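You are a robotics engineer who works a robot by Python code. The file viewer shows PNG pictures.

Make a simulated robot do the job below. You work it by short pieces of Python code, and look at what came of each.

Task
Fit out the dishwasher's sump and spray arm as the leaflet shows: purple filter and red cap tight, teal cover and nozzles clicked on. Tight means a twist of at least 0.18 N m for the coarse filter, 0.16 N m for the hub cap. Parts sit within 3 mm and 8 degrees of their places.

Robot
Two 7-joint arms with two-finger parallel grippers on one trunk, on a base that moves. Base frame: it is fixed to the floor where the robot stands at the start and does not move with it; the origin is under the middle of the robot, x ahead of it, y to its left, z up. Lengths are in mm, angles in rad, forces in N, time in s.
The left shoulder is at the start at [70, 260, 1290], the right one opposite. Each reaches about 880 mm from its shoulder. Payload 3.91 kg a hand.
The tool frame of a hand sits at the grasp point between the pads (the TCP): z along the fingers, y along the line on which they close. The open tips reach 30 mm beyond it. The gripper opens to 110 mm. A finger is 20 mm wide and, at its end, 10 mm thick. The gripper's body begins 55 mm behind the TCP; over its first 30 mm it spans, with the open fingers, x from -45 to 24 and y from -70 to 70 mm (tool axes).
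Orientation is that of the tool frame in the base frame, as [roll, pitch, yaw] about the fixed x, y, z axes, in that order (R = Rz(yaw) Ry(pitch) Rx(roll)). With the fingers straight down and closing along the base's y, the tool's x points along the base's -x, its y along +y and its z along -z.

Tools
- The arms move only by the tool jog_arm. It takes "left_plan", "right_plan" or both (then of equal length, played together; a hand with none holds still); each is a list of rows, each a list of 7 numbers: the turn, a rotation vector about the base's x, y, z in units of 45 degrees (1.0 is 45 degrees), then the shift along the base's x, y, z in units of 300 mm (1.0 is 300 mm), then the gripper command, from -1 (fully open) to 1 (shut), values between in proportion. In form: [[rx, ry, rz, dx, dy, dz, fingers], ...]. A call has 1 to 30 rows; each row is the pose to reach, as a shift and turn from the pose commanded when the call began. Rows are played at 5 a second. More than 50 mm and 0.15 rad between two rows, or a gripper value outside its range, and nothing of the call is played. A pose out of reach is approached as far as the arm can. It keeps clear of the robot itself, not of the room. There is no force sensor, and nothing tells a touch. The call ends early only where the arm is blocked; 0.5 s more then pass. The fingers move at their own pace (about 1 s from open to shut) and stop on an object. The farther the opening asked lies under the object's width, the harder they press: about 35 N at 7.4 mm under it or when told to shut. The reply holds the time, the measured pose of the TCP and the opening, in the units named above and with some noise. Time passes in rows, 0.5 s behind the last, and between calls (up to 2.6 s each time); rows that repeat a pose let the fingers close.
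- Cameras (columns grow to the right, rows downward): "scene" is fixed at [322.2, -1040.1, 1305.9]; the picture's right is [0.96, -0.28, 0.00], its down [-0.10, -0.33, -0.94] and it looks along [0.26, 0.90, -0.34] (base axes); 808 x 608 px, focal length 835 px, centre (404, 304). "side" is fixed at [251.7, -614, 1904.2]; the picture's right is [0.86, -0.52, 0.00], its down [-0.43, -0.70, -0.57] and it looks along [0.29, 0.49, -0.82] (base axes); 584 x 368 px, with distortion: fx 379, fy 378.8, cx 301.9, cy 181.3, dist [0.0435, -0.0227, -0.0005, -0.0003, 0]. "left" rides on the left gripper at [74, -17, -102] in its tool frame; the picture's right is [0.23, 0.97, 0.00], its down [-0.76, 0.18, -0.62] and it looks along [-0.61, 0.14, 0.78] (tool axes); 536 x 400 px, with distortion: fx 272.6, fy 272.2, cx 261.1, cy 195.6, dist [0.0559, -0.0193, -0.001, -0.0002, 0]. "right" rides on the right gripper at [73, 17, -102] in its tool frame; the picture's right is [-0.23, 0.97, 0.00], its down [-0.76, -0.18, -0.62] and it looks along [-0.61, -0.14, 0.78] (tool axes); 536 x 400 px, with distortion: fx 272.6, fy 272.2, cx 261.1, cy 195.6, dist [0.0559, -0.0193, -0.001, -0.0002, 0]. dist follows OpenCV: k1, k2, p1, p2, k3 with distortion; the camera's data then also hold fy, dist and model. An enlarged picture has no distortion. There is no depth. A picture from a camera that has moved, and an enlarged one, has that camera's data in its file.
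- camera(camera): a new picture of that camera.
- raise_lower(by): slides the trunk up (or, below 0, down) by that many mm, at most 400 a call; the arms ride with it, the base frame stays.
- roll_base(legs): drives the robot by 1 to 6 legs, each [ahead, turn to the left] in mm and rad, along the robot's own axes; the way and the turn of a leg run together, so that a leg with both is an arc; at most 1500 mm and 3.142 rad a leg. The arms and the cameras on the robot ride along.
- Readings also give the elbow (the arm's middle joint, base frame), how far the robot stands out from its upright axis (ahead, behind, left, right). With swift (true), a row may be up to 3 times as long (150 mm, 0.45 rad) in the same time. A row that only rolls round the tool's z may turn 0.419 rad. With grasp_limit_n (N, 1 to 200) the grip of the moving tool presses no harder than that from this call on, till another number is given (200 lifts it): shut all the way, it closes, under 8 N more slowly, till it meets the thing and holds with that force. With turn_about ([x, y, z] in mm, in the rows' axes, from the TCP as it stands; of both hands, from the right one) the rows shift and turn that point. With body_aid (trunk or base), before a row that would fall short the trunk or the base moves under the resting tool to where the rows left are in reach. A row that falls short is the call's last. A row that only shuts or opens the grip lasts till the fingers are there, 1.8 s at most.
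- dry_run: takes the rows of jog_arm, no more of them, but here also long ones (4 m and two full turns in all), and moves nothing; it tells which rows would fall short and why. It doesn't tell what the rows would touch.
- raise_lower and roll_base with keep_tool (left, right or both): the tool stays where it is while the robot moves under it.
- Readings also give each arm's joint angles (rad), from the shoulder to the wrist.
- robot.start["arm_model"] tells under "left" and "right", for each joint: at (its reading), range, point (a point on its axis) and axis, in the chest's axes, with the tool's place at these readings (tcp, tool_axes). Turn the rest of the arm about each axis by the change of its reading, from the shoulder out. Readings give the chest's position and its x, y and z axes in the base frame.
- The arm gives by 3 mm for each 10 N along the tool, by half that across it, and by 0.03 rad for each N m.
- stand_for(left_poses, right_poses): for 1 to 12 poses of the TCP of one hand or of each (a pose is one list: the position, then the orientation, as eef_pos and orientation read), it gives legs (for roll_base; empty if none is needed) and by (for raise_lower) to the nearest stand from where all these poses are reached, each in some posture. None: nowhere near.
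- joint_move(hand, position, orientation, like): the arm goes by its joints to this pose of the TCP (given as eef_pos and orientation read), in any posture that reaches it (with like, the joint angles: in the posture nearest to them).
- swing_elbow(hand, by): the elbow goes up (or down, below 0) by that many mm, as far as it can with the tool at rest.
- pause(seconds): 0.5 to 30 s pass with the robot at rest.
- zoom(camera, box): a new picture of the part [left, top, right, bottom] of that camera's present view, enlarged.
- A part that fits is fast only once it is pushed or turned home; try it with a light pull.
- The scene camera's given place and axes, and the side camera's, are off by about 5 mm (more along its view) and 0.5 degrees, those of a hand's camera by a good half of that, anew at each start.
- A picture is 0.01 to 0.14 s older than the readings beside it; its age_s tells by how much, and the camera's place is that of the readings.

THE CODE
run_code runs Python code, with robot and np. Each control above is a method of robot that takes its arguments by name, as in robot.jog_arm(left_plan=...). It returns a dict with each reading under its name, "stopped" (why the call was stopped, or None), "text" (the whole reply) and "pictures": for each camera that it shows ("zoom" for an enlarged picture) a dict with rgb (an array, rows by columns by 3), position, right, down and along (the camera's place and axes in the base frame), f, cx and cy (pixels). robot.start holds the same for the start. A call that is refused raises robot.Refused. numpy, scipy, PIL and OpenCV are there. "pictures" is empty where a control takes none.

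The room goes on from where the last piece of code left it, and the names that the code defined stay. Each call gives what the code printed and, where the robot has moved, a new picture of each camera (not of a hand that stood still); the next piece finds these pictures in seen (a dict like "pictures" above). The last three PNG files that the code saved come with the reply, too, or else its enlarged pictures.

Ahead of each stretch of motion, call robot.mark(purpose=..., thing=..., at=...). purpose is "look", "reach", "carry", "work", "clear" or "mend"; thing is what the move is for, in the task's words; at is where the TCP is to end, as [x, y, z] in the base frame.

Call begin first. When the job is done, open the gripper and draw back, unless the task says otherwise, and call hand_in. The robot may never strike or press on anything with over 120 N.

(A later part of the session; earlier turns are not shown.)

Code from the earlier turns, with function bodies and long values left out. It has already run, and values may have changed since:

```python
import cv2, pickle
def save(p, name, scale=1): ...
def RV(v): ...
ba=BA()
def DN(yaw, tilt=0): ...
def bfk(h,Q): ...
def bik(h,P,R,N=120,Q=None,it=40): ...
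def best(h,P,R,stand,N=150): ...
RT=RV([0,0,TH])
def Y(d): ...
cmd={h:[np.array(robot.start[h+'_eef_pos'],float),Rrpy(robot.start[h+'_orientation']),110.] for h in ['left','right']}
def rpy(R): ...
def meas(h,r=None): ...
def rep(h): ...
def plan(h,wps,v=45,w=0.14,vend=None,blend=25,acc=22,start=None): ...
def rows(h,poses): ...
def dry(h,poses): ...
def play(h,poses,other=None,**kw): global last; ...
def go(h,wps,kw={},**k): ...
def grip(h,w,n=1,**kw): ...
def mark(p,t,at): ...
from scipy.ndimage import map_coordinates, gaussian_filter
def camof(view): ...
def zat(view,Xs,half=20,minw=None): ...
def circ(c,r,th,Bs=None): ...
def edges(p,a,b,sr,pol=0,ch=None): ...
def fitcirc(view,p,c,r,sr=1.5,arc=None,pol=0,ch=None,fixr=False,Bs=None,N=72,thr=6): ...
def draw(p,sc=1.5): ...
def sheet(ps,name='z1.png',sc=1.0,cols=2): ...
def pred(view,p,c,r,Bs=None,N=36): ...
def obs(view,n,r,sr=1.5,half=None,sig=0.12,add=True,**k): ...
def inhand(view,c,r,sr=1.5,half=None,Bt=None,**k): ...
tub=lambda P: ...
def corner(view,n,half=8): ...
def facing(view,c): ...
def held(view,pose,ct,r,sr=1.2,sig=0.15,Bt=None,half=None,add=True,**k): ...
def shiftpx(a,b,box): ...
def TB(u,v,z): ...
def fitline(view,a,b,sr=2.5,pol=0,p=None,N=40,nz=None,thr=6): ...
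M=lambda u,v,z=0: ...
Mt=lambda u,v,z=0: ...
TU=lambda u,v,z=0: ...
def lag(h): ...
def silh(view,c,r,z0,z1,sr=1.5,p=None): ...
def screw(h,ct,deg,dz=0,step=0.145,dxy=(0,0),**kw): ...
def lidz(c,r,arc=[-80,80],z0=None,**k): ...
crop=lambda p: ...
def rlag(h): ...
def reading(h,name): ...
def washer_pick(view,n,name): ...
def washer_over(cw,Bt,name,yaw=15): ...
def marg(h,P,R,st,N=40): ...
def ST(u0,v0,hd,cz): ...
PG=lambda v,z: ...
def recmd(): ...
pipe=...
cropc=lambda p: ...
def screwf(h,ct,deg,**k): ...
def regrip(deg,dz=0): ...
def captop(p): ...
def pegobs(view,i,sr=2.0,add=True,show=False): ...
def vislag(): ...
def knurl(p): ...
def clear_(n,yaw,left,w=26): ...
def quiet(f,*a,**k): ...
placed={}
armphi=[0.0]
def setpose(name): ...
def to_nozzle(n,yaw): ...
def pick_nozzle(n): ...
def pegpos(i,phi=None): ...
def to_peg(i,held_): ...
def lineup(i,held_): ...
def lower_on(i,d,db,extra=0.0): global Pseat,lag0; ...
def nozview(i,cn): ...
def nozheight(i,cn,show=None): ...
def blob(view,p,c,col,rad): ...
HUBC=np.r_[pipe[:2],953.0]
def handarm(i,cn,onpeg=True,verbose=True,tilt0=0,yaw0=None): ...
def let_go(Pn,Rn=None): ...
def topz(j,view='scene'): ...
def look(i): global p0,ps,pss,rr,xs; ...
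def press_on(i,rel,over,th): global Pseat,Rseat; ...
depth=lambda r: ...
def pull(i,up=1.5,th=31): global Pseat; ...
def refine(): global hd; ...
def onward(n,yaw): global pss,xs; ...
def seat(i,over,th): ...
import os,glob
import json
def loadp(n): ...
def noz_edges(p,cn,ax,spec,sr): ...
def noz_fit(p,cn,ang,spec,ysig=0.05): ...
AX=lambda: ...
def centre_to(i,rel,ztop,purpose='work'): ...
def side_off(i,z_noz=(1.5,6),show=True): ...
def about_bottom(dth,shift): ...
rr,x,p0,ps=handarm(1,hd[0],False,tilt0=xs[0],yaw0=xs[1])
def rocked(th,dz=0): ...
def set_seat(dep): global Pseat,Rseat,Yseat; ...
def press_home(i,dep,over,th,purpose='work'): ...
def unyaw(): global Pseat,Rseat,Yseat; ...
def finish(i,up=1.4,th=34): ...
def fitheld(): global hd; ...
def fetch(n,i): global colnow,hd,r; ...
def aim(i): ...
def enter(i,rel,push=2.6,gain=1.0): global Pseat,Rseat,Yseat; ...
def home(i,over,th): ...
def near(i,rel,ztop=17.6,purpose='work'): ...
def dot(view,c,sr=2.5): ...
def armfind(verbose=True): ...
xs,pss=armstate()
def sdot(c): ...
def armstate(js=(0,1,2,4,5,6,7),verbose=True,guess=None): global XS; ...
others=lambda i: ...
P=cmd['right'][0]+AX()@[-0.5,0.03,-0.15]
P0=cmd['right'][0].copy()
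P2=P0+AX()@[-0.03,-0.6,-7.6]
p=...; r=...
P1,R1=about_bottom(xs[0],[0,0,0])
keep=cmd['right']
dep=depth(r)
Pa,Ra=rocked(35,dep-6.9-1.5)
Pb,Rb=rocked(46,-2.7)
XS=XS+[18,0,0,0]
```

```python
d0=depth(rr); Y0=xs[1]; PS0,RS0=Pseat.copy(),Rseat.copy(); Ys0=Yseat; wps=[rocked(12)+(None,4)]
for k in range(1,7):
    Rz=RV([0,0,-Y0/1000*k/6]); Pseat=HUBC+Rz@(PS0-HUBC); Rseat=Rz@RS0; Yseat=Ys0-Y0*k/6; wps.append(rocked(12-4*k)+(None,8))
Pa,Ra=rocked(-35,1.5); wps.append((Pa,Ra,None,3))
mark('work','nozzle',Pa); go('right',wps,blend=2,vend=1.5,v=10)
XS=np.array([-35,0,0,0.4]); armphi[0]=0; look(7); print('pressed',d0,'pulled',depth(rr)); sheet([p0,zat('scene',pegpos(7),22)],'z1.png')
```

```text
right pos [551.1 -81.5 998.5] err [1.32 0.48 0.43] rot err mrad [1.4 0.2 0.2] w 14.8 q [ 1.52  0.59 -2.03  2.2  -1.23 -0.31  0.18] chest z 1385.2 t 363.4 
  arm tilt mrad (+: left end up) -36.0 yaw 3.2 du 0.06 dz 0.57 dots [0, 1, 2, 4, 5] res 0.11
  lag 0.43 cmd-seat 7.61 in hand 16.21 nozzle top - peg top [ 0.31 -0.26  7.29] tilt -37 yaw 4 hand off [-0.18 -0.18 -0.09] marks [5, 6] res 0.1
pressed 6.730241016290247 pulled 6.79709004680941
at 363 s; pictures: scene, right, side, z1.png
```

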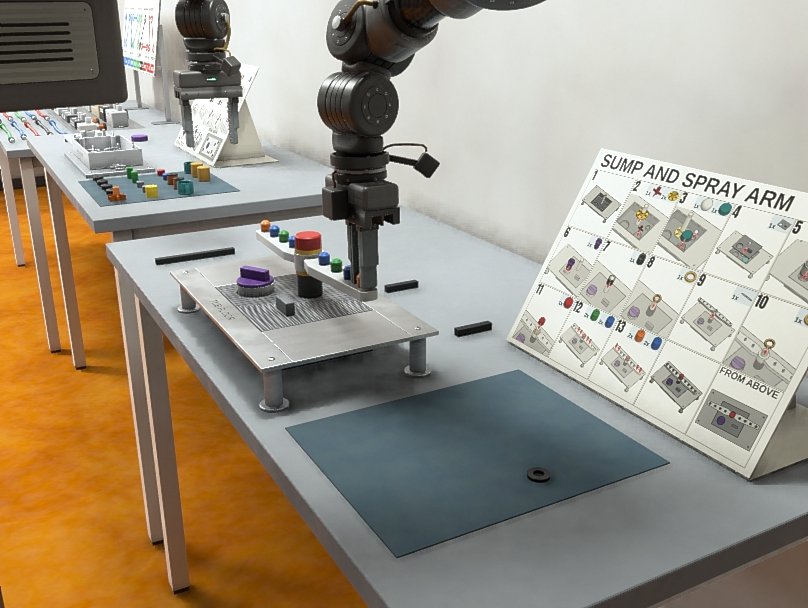

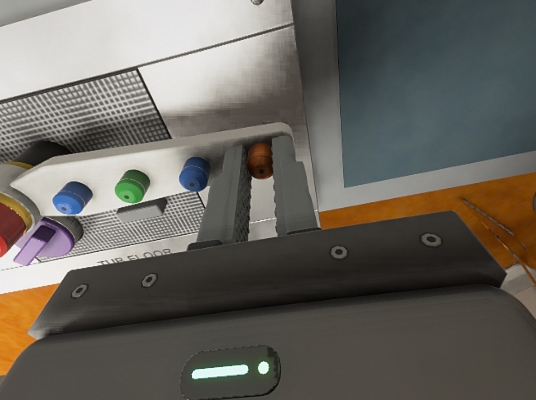

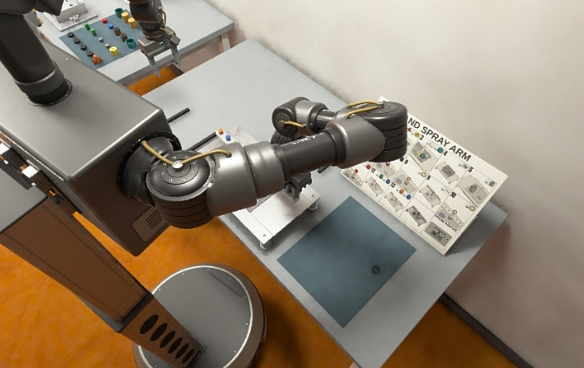

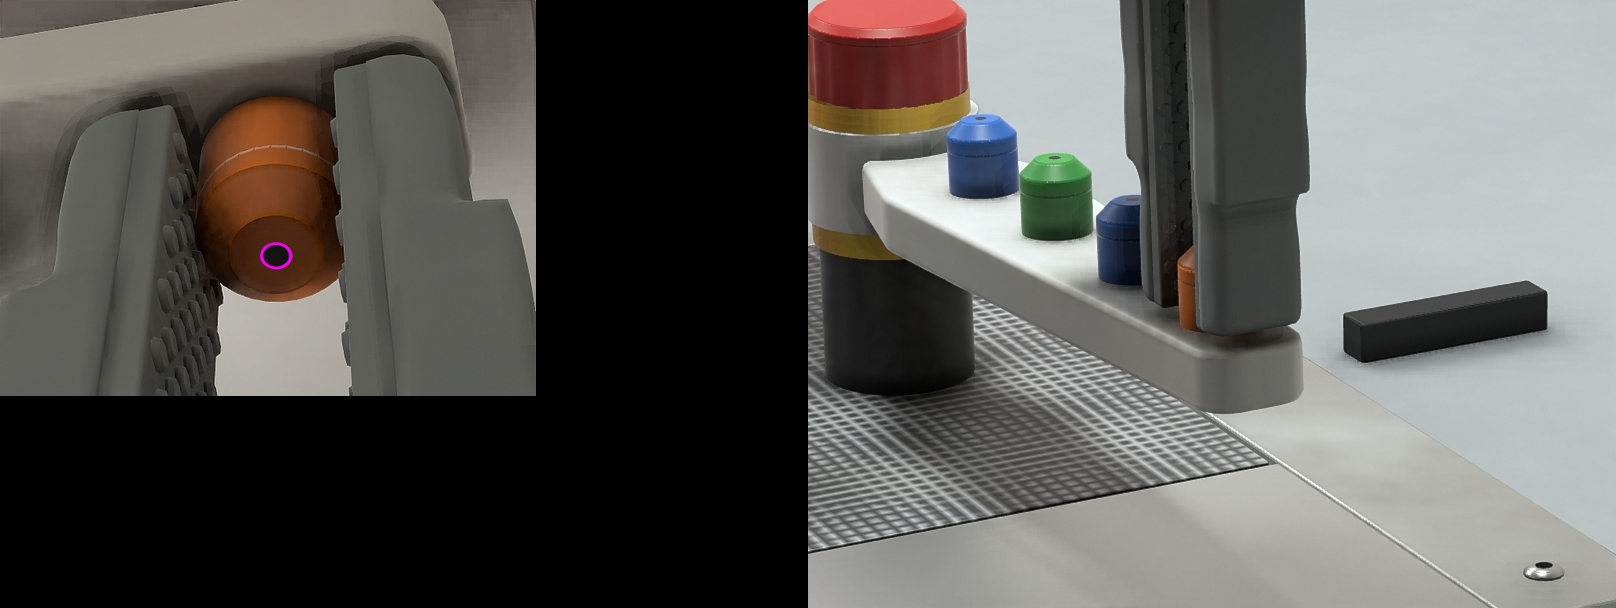

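```python
unyaw(); let_go(Pseat-[0,0,0.3],Rseat); placed[7]=975.4
P=cmd['right'][0].copy(); Pe=P+RT@[40,-50,0]+[0,0,95]
pl=plan('right',[(P+[0,0,40],None,26,20),(Pe,None,70)],blend=15,v=35)
if dry('right',pl): mark('clear','spray arm',Pe); play('right',pl)
XS=np.array([0,0,0,0.]); xs,pss=armstate(js=range(8)); armphi[0]=xs[1]/1000
print([(j,topz(j)[0]) for j in range(8)])
p=zat('scene',np.array([pegpos(0),pegpos(7),pipe-[0,0,70]]),30); sheet([p],'z1.png',1.6)
```

```text
right pos [548.8 -83.1 991.3] err [-0.75  0.44  1.14] rot err mrad [0.4 1.1 2.2] w 24.1 q [ 1.49  0.63 -2.02  2.2  -1.19 -0.34  0.13] chest z 1385.3 t 364.9 
dry 6 every row is in reach
right pos [ 598.7 -123.4 1087.2] err [-0.7   0.32  2.04] rot err mrad [ 0.8 -0.8  2.2] w 70.0 q [ 1.77  0.81 -2.01  2.25 -1.25 -0.07  0.01] chest z 1385.7 t 366.5 
  arm tilt mrad (+: left end up) -1.1 yaw -3.0 du 0.02 dz 0.05 dots [0, 1, 2, 3, 4, 5, 6, 7] res 0.15
[(0, (np.float64(975.18), np.float64(0.06), 1.0, np.float64(1.4))), (1, (np.float64(975.28), np.float64(0.01), 0.85, np.float64(1.53))), (2, (np.float64(975.46), np.float64(0.0), 0.86, np.float64(1.48))), (3, (np.float64(975.58), np.float64(0.11), 1.0, np.float64(1.39))), (4, (np.float64(975.46), np.float64(0.06), 1.0, np.float64(1.32))), (5, (np.float64(975.52), np.float64(0.06), 1.0, np.float64(1.3))), (6, (np.float64(975.58), np.float64(0.03), 1.0, np.float64(1.3))), (7, (np.float64(975.63), np.float64(0.0), 1.0, np.float64(1.27)))]
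at 367 s; pictures: scene, right, side, z1.png
```

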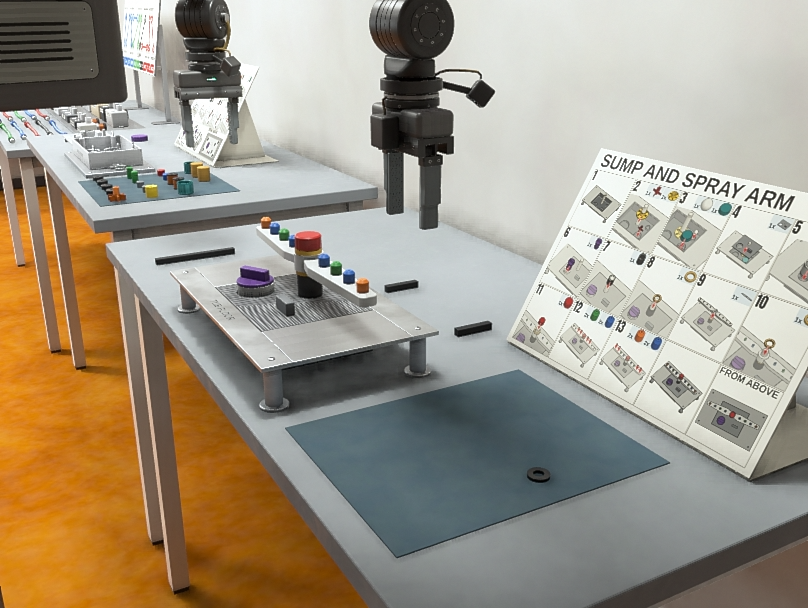

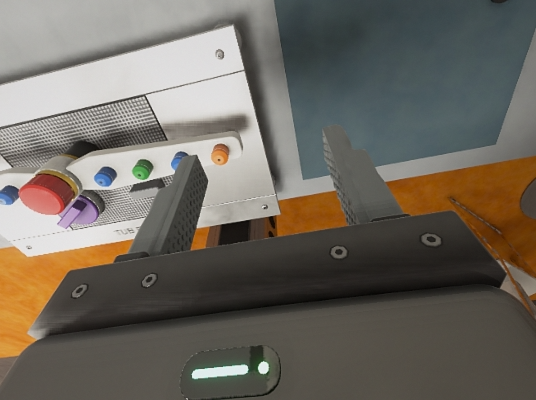

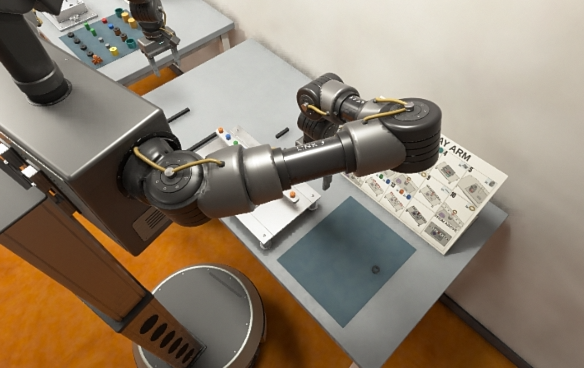

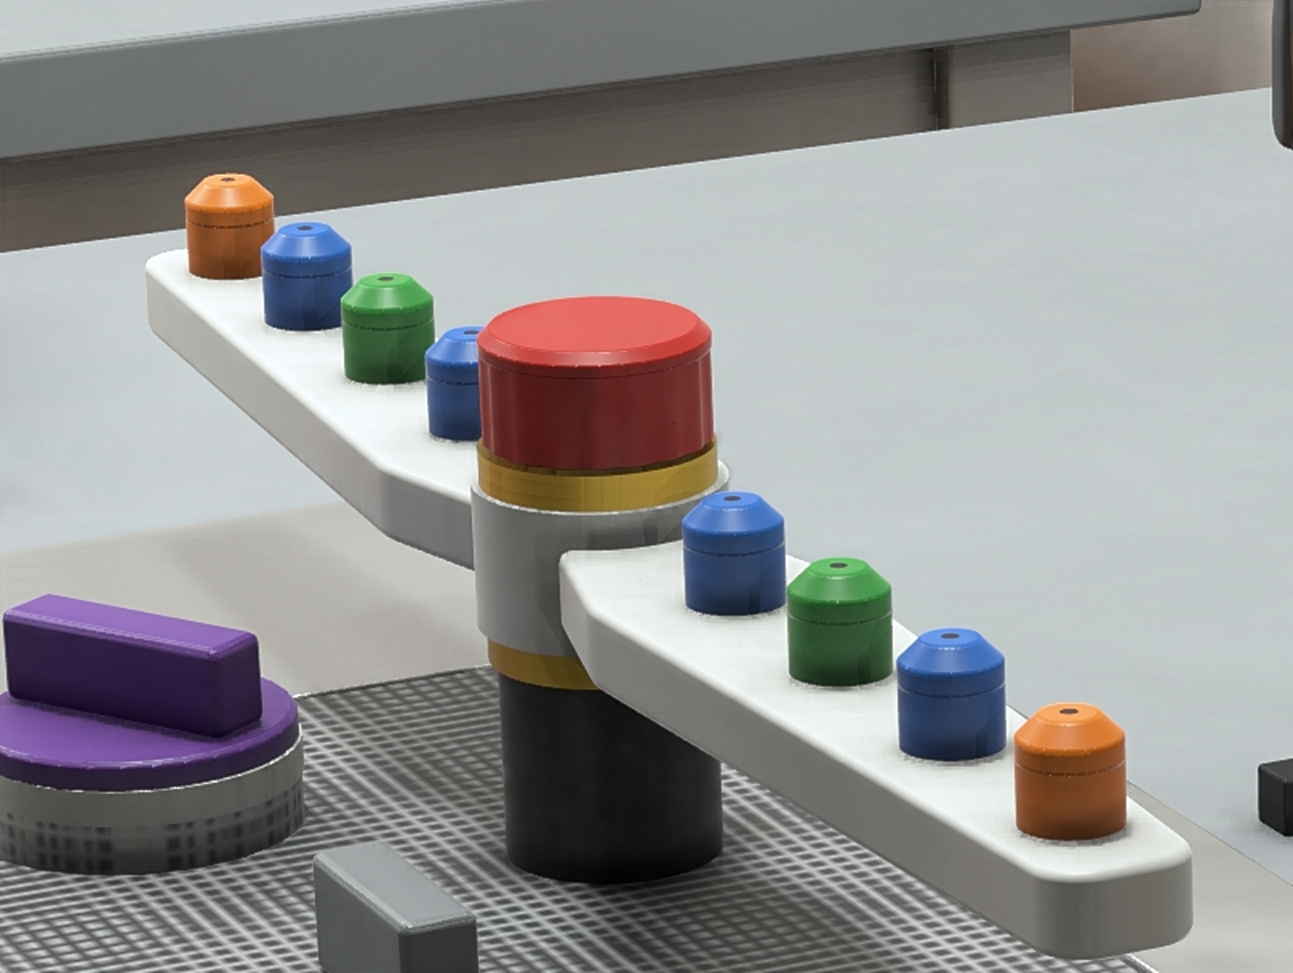

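```python
pn=zat('scene',pipe,20)
rowsI=[]; L=[]
for f in glob.glob('pics/*_zoom.json'):
    n=int(os.path.basename(f).split('_')[0]); q=json.load(open(f))
    if n>520 and abs(q['position'][1]+1040)<5 and q['f']>3800: L.append((n,q))
L.sort(key=lambda a:a[0]); good=[]
def capcrop(n,c=pipe-[0,0,5],hw=22,hh=20):
    q=loadp('%03d'%n); uv=ba.proj('scene',q,c)[0]; R,t=ba.cam('scene'); k=q['f']/((c-t)@R)[2]
    if not(hw*k<uv[0]<808-hw*k and hh*k<uv[1]<608-hh*k): return None
    s=k/10; M=np.array([[s,0,uv[0]-0.5-hw*10*s],[0,s,uv[1]-0.5-hh*10*s]])
    return cv2.warpAffine(q['rgb'],M,(hw*20,hh*20),flags=cv2.INTER_CUBIC|cv2.WARP_INVERSE_MAP)
for n,q in L:
    im=capcrop(n)
    if im is not None:
        reg=im[150:260,60:380].astype(float); red=((reg[...,0]>1.8*reg[...,1])).mean()
        if red>0.93: good.append((n,im))
print([g[0] for g in good])
sel=[good[k] for k in np.unique(np.linspace(0,len(good)-1,8).astype(int))]
ims=[]
for n,im in sel:
    g=im[...,0].astype(np.float32); g=g/gaussian_filter(g,14); g=np.clip((g-1)*700+128,0,255).astype(np.uint8); o=np.dstack([g]*3); cv2.putText(o,str(n),(5,25),0,0.8,(255,0,0),2); ims.append(o)
while len(ims)%4: ims.append(ims[0]*0)
save(np.vstack([np.hstack(ims[k:k+4]) for k in range(0,len(ims),4)]),'z1.png')
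```

```text
[532, 556, 557, 558, 559, 571, 572, 585, 586, 594, 595, 598, 599, 602, 654, 655, 668, 669, 675, 676, 683, 684, 692, 693, 694, 695, 696, 708, 720, 727, 736, 737, 738, 739, 740, 741, 753, 754, 765, 766, 772, 773, 780, 782, 783, 789, 790, 796, 799, 800, 807, 808, 813, 815, 818, 819, 824, 827, 828, 833, 836, 837, 838, 842, 843, 849, 853, 854, 859, 862, 863, 868, 871, 872, 880, 881, 882, 883, 884, 885, 886, 898, 899, 911, 912, 919, 920, 926, 929, 930, 936, 937, 945, 946, 947, 948, 949, 950, 951, 952, 966, 967, 979, 980, 986, 989, 990, 999, 1002, 1003, 1008, 1009, 1014, 1017, 1018, 1023, 1026, 1027, 1032, 1035, 1036, 1042, 1046, 1047, 1052, 1053, 1059, 1060, 1068, 1069, 1070, 1071, 1072, 1073, 1074, 1075, 1076, 1088, 1089, 1102, 1103, 1111, 1112, 1118, 1119, 1122, 1123, 1126, 1127, 1134, 1135, 1136, 1137, 1138, 1149, 1150, 1151, 1152, 1153, 1161, 1162, 1163, 1164, 1165, 1173, 1174, 1175, 1176, 1177, 1185, 1186, 1187, 1188, 1189, 1197, 1198, 1199, 1200, 1201, 1208, 1209, 1210, 1211, 1212, 1221, 1222, 1223, 1224, 1225, 1226, 1227, 1229, 1230, 1231, 1232, 1233, 1234, 1235, 1237, 1239]
at 367 s; pictures: z1.png
```

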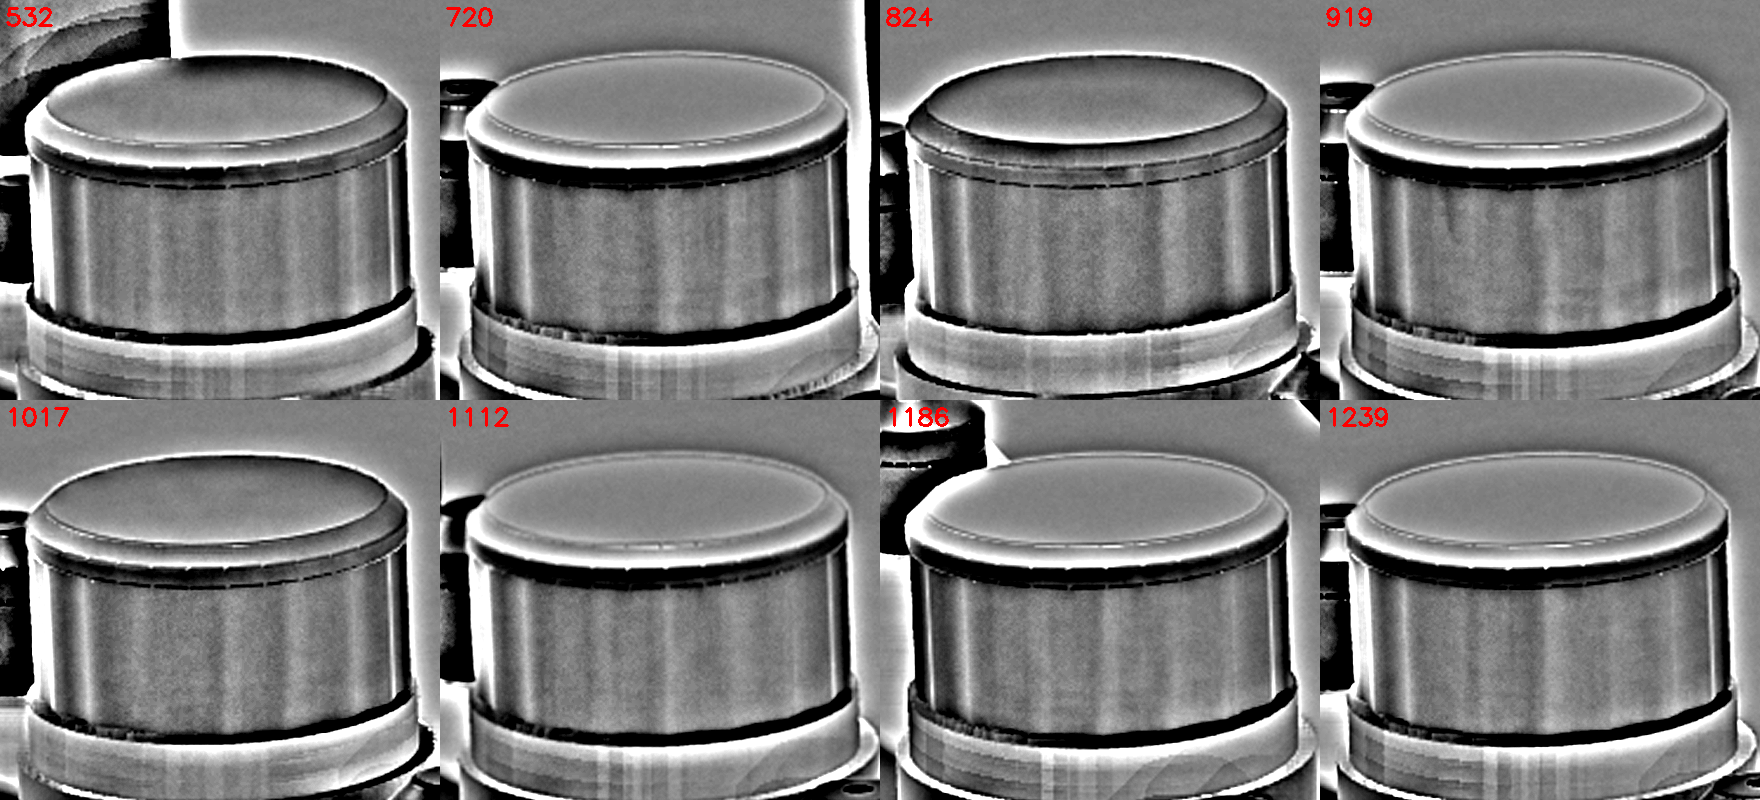

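```python
early=[]
for f in glob.glob('pics/*_zoom.json'):
    n=int(os.path.basename(f).split('_')[0]); q=json.load(open(f))
    if 430<n<=531 and abs(q['position'][1]+1040)<5 and q['f']>3000:
        im=capcrop(n)
        if im is not None:
            reg=im[150:260,60:380].astype(float)
            if (reg[...,0]>1.8*reg[...,1]).mean()>0.8: early.append((n,im))
early.sort(key=lambda a:a[0]); print([e[0] for e in early])
ims=[]
for n,im in early[-2:]+[good[-1]]:
    g=im[...,0].astype(np.float32); g=g/gaussian_filter(g,14); g=np.clip((g-1)*700+128,0,255).astype(np.uint8); o=np.dstack([g]*3); cv2.putText(o,str(n),(5,25),0,0.8,(255,0,0),2); ims.append(o)
save(np.hstack(ims),'z1.png')
pl_=robot.zoom(camera='scene',box=[545,290,805,485])['pictures']['zoom']; pt=robot.zoom(camera='scene',box=[160,200,450,418])['pictures']['zoom']
sheet([pl_,pt],'z2.png',1.1)
```

```text
[447, 456, 464, 469]
at 367 s; pictures: z1.png, z2.png
```

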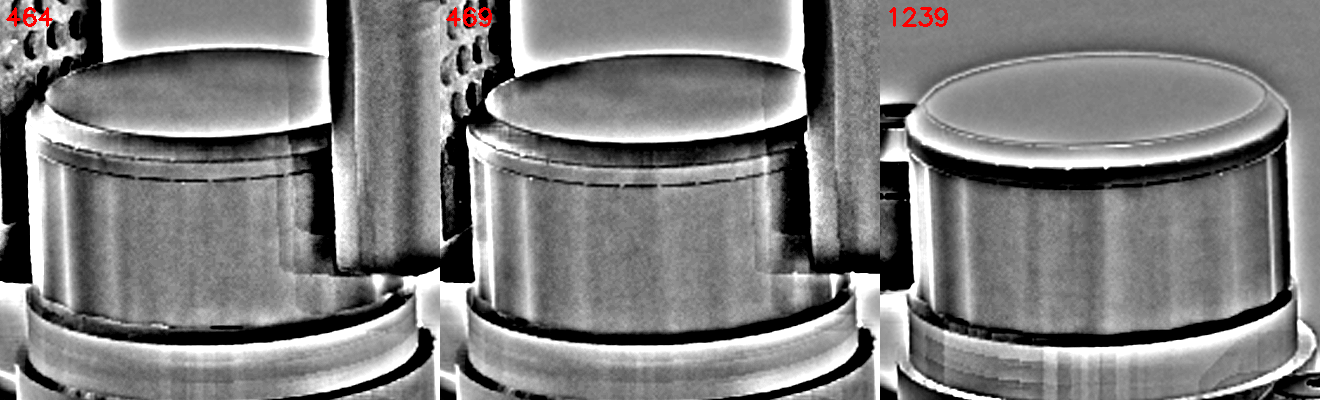

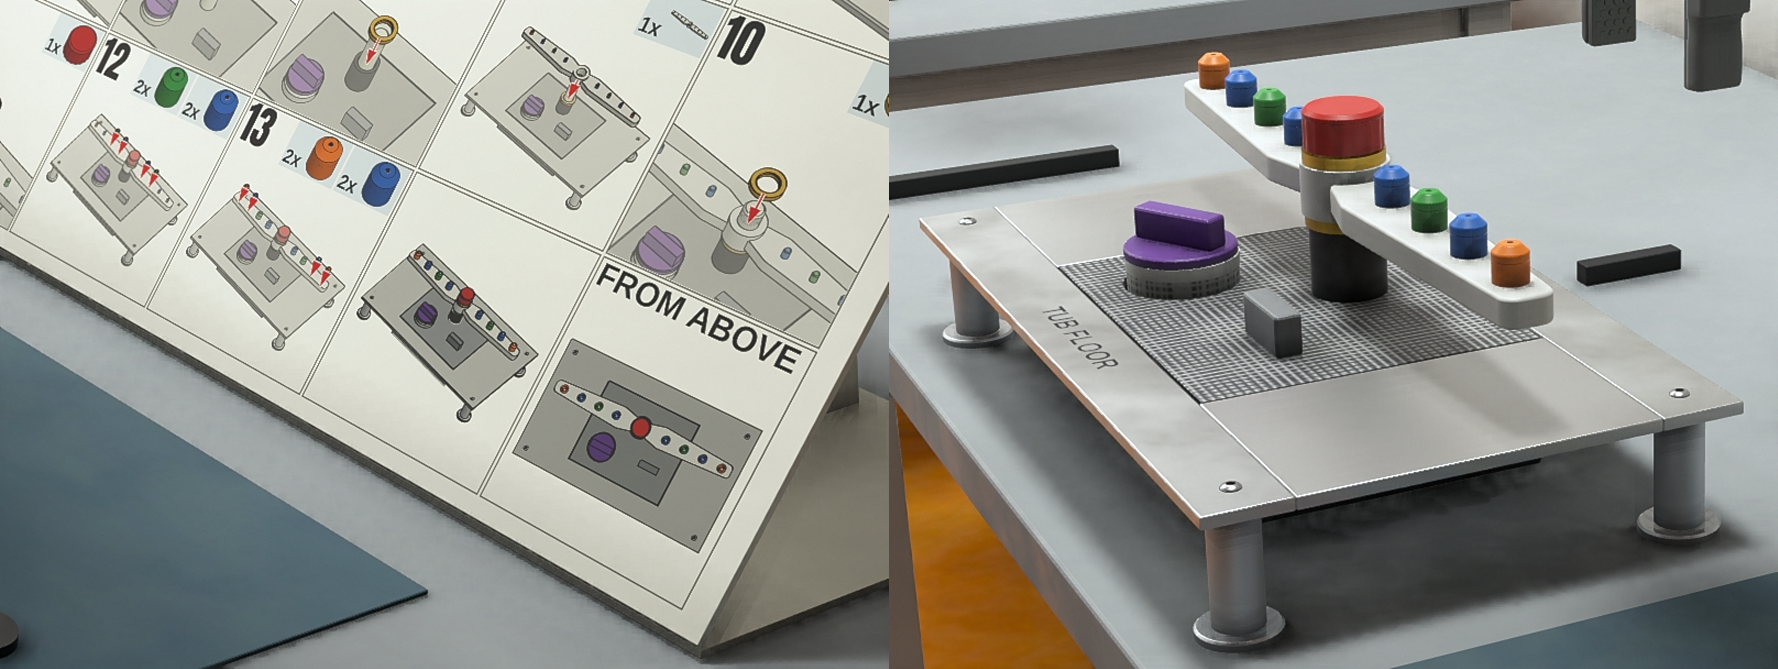

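Request:
hand_in()

```text
Handed in.
```

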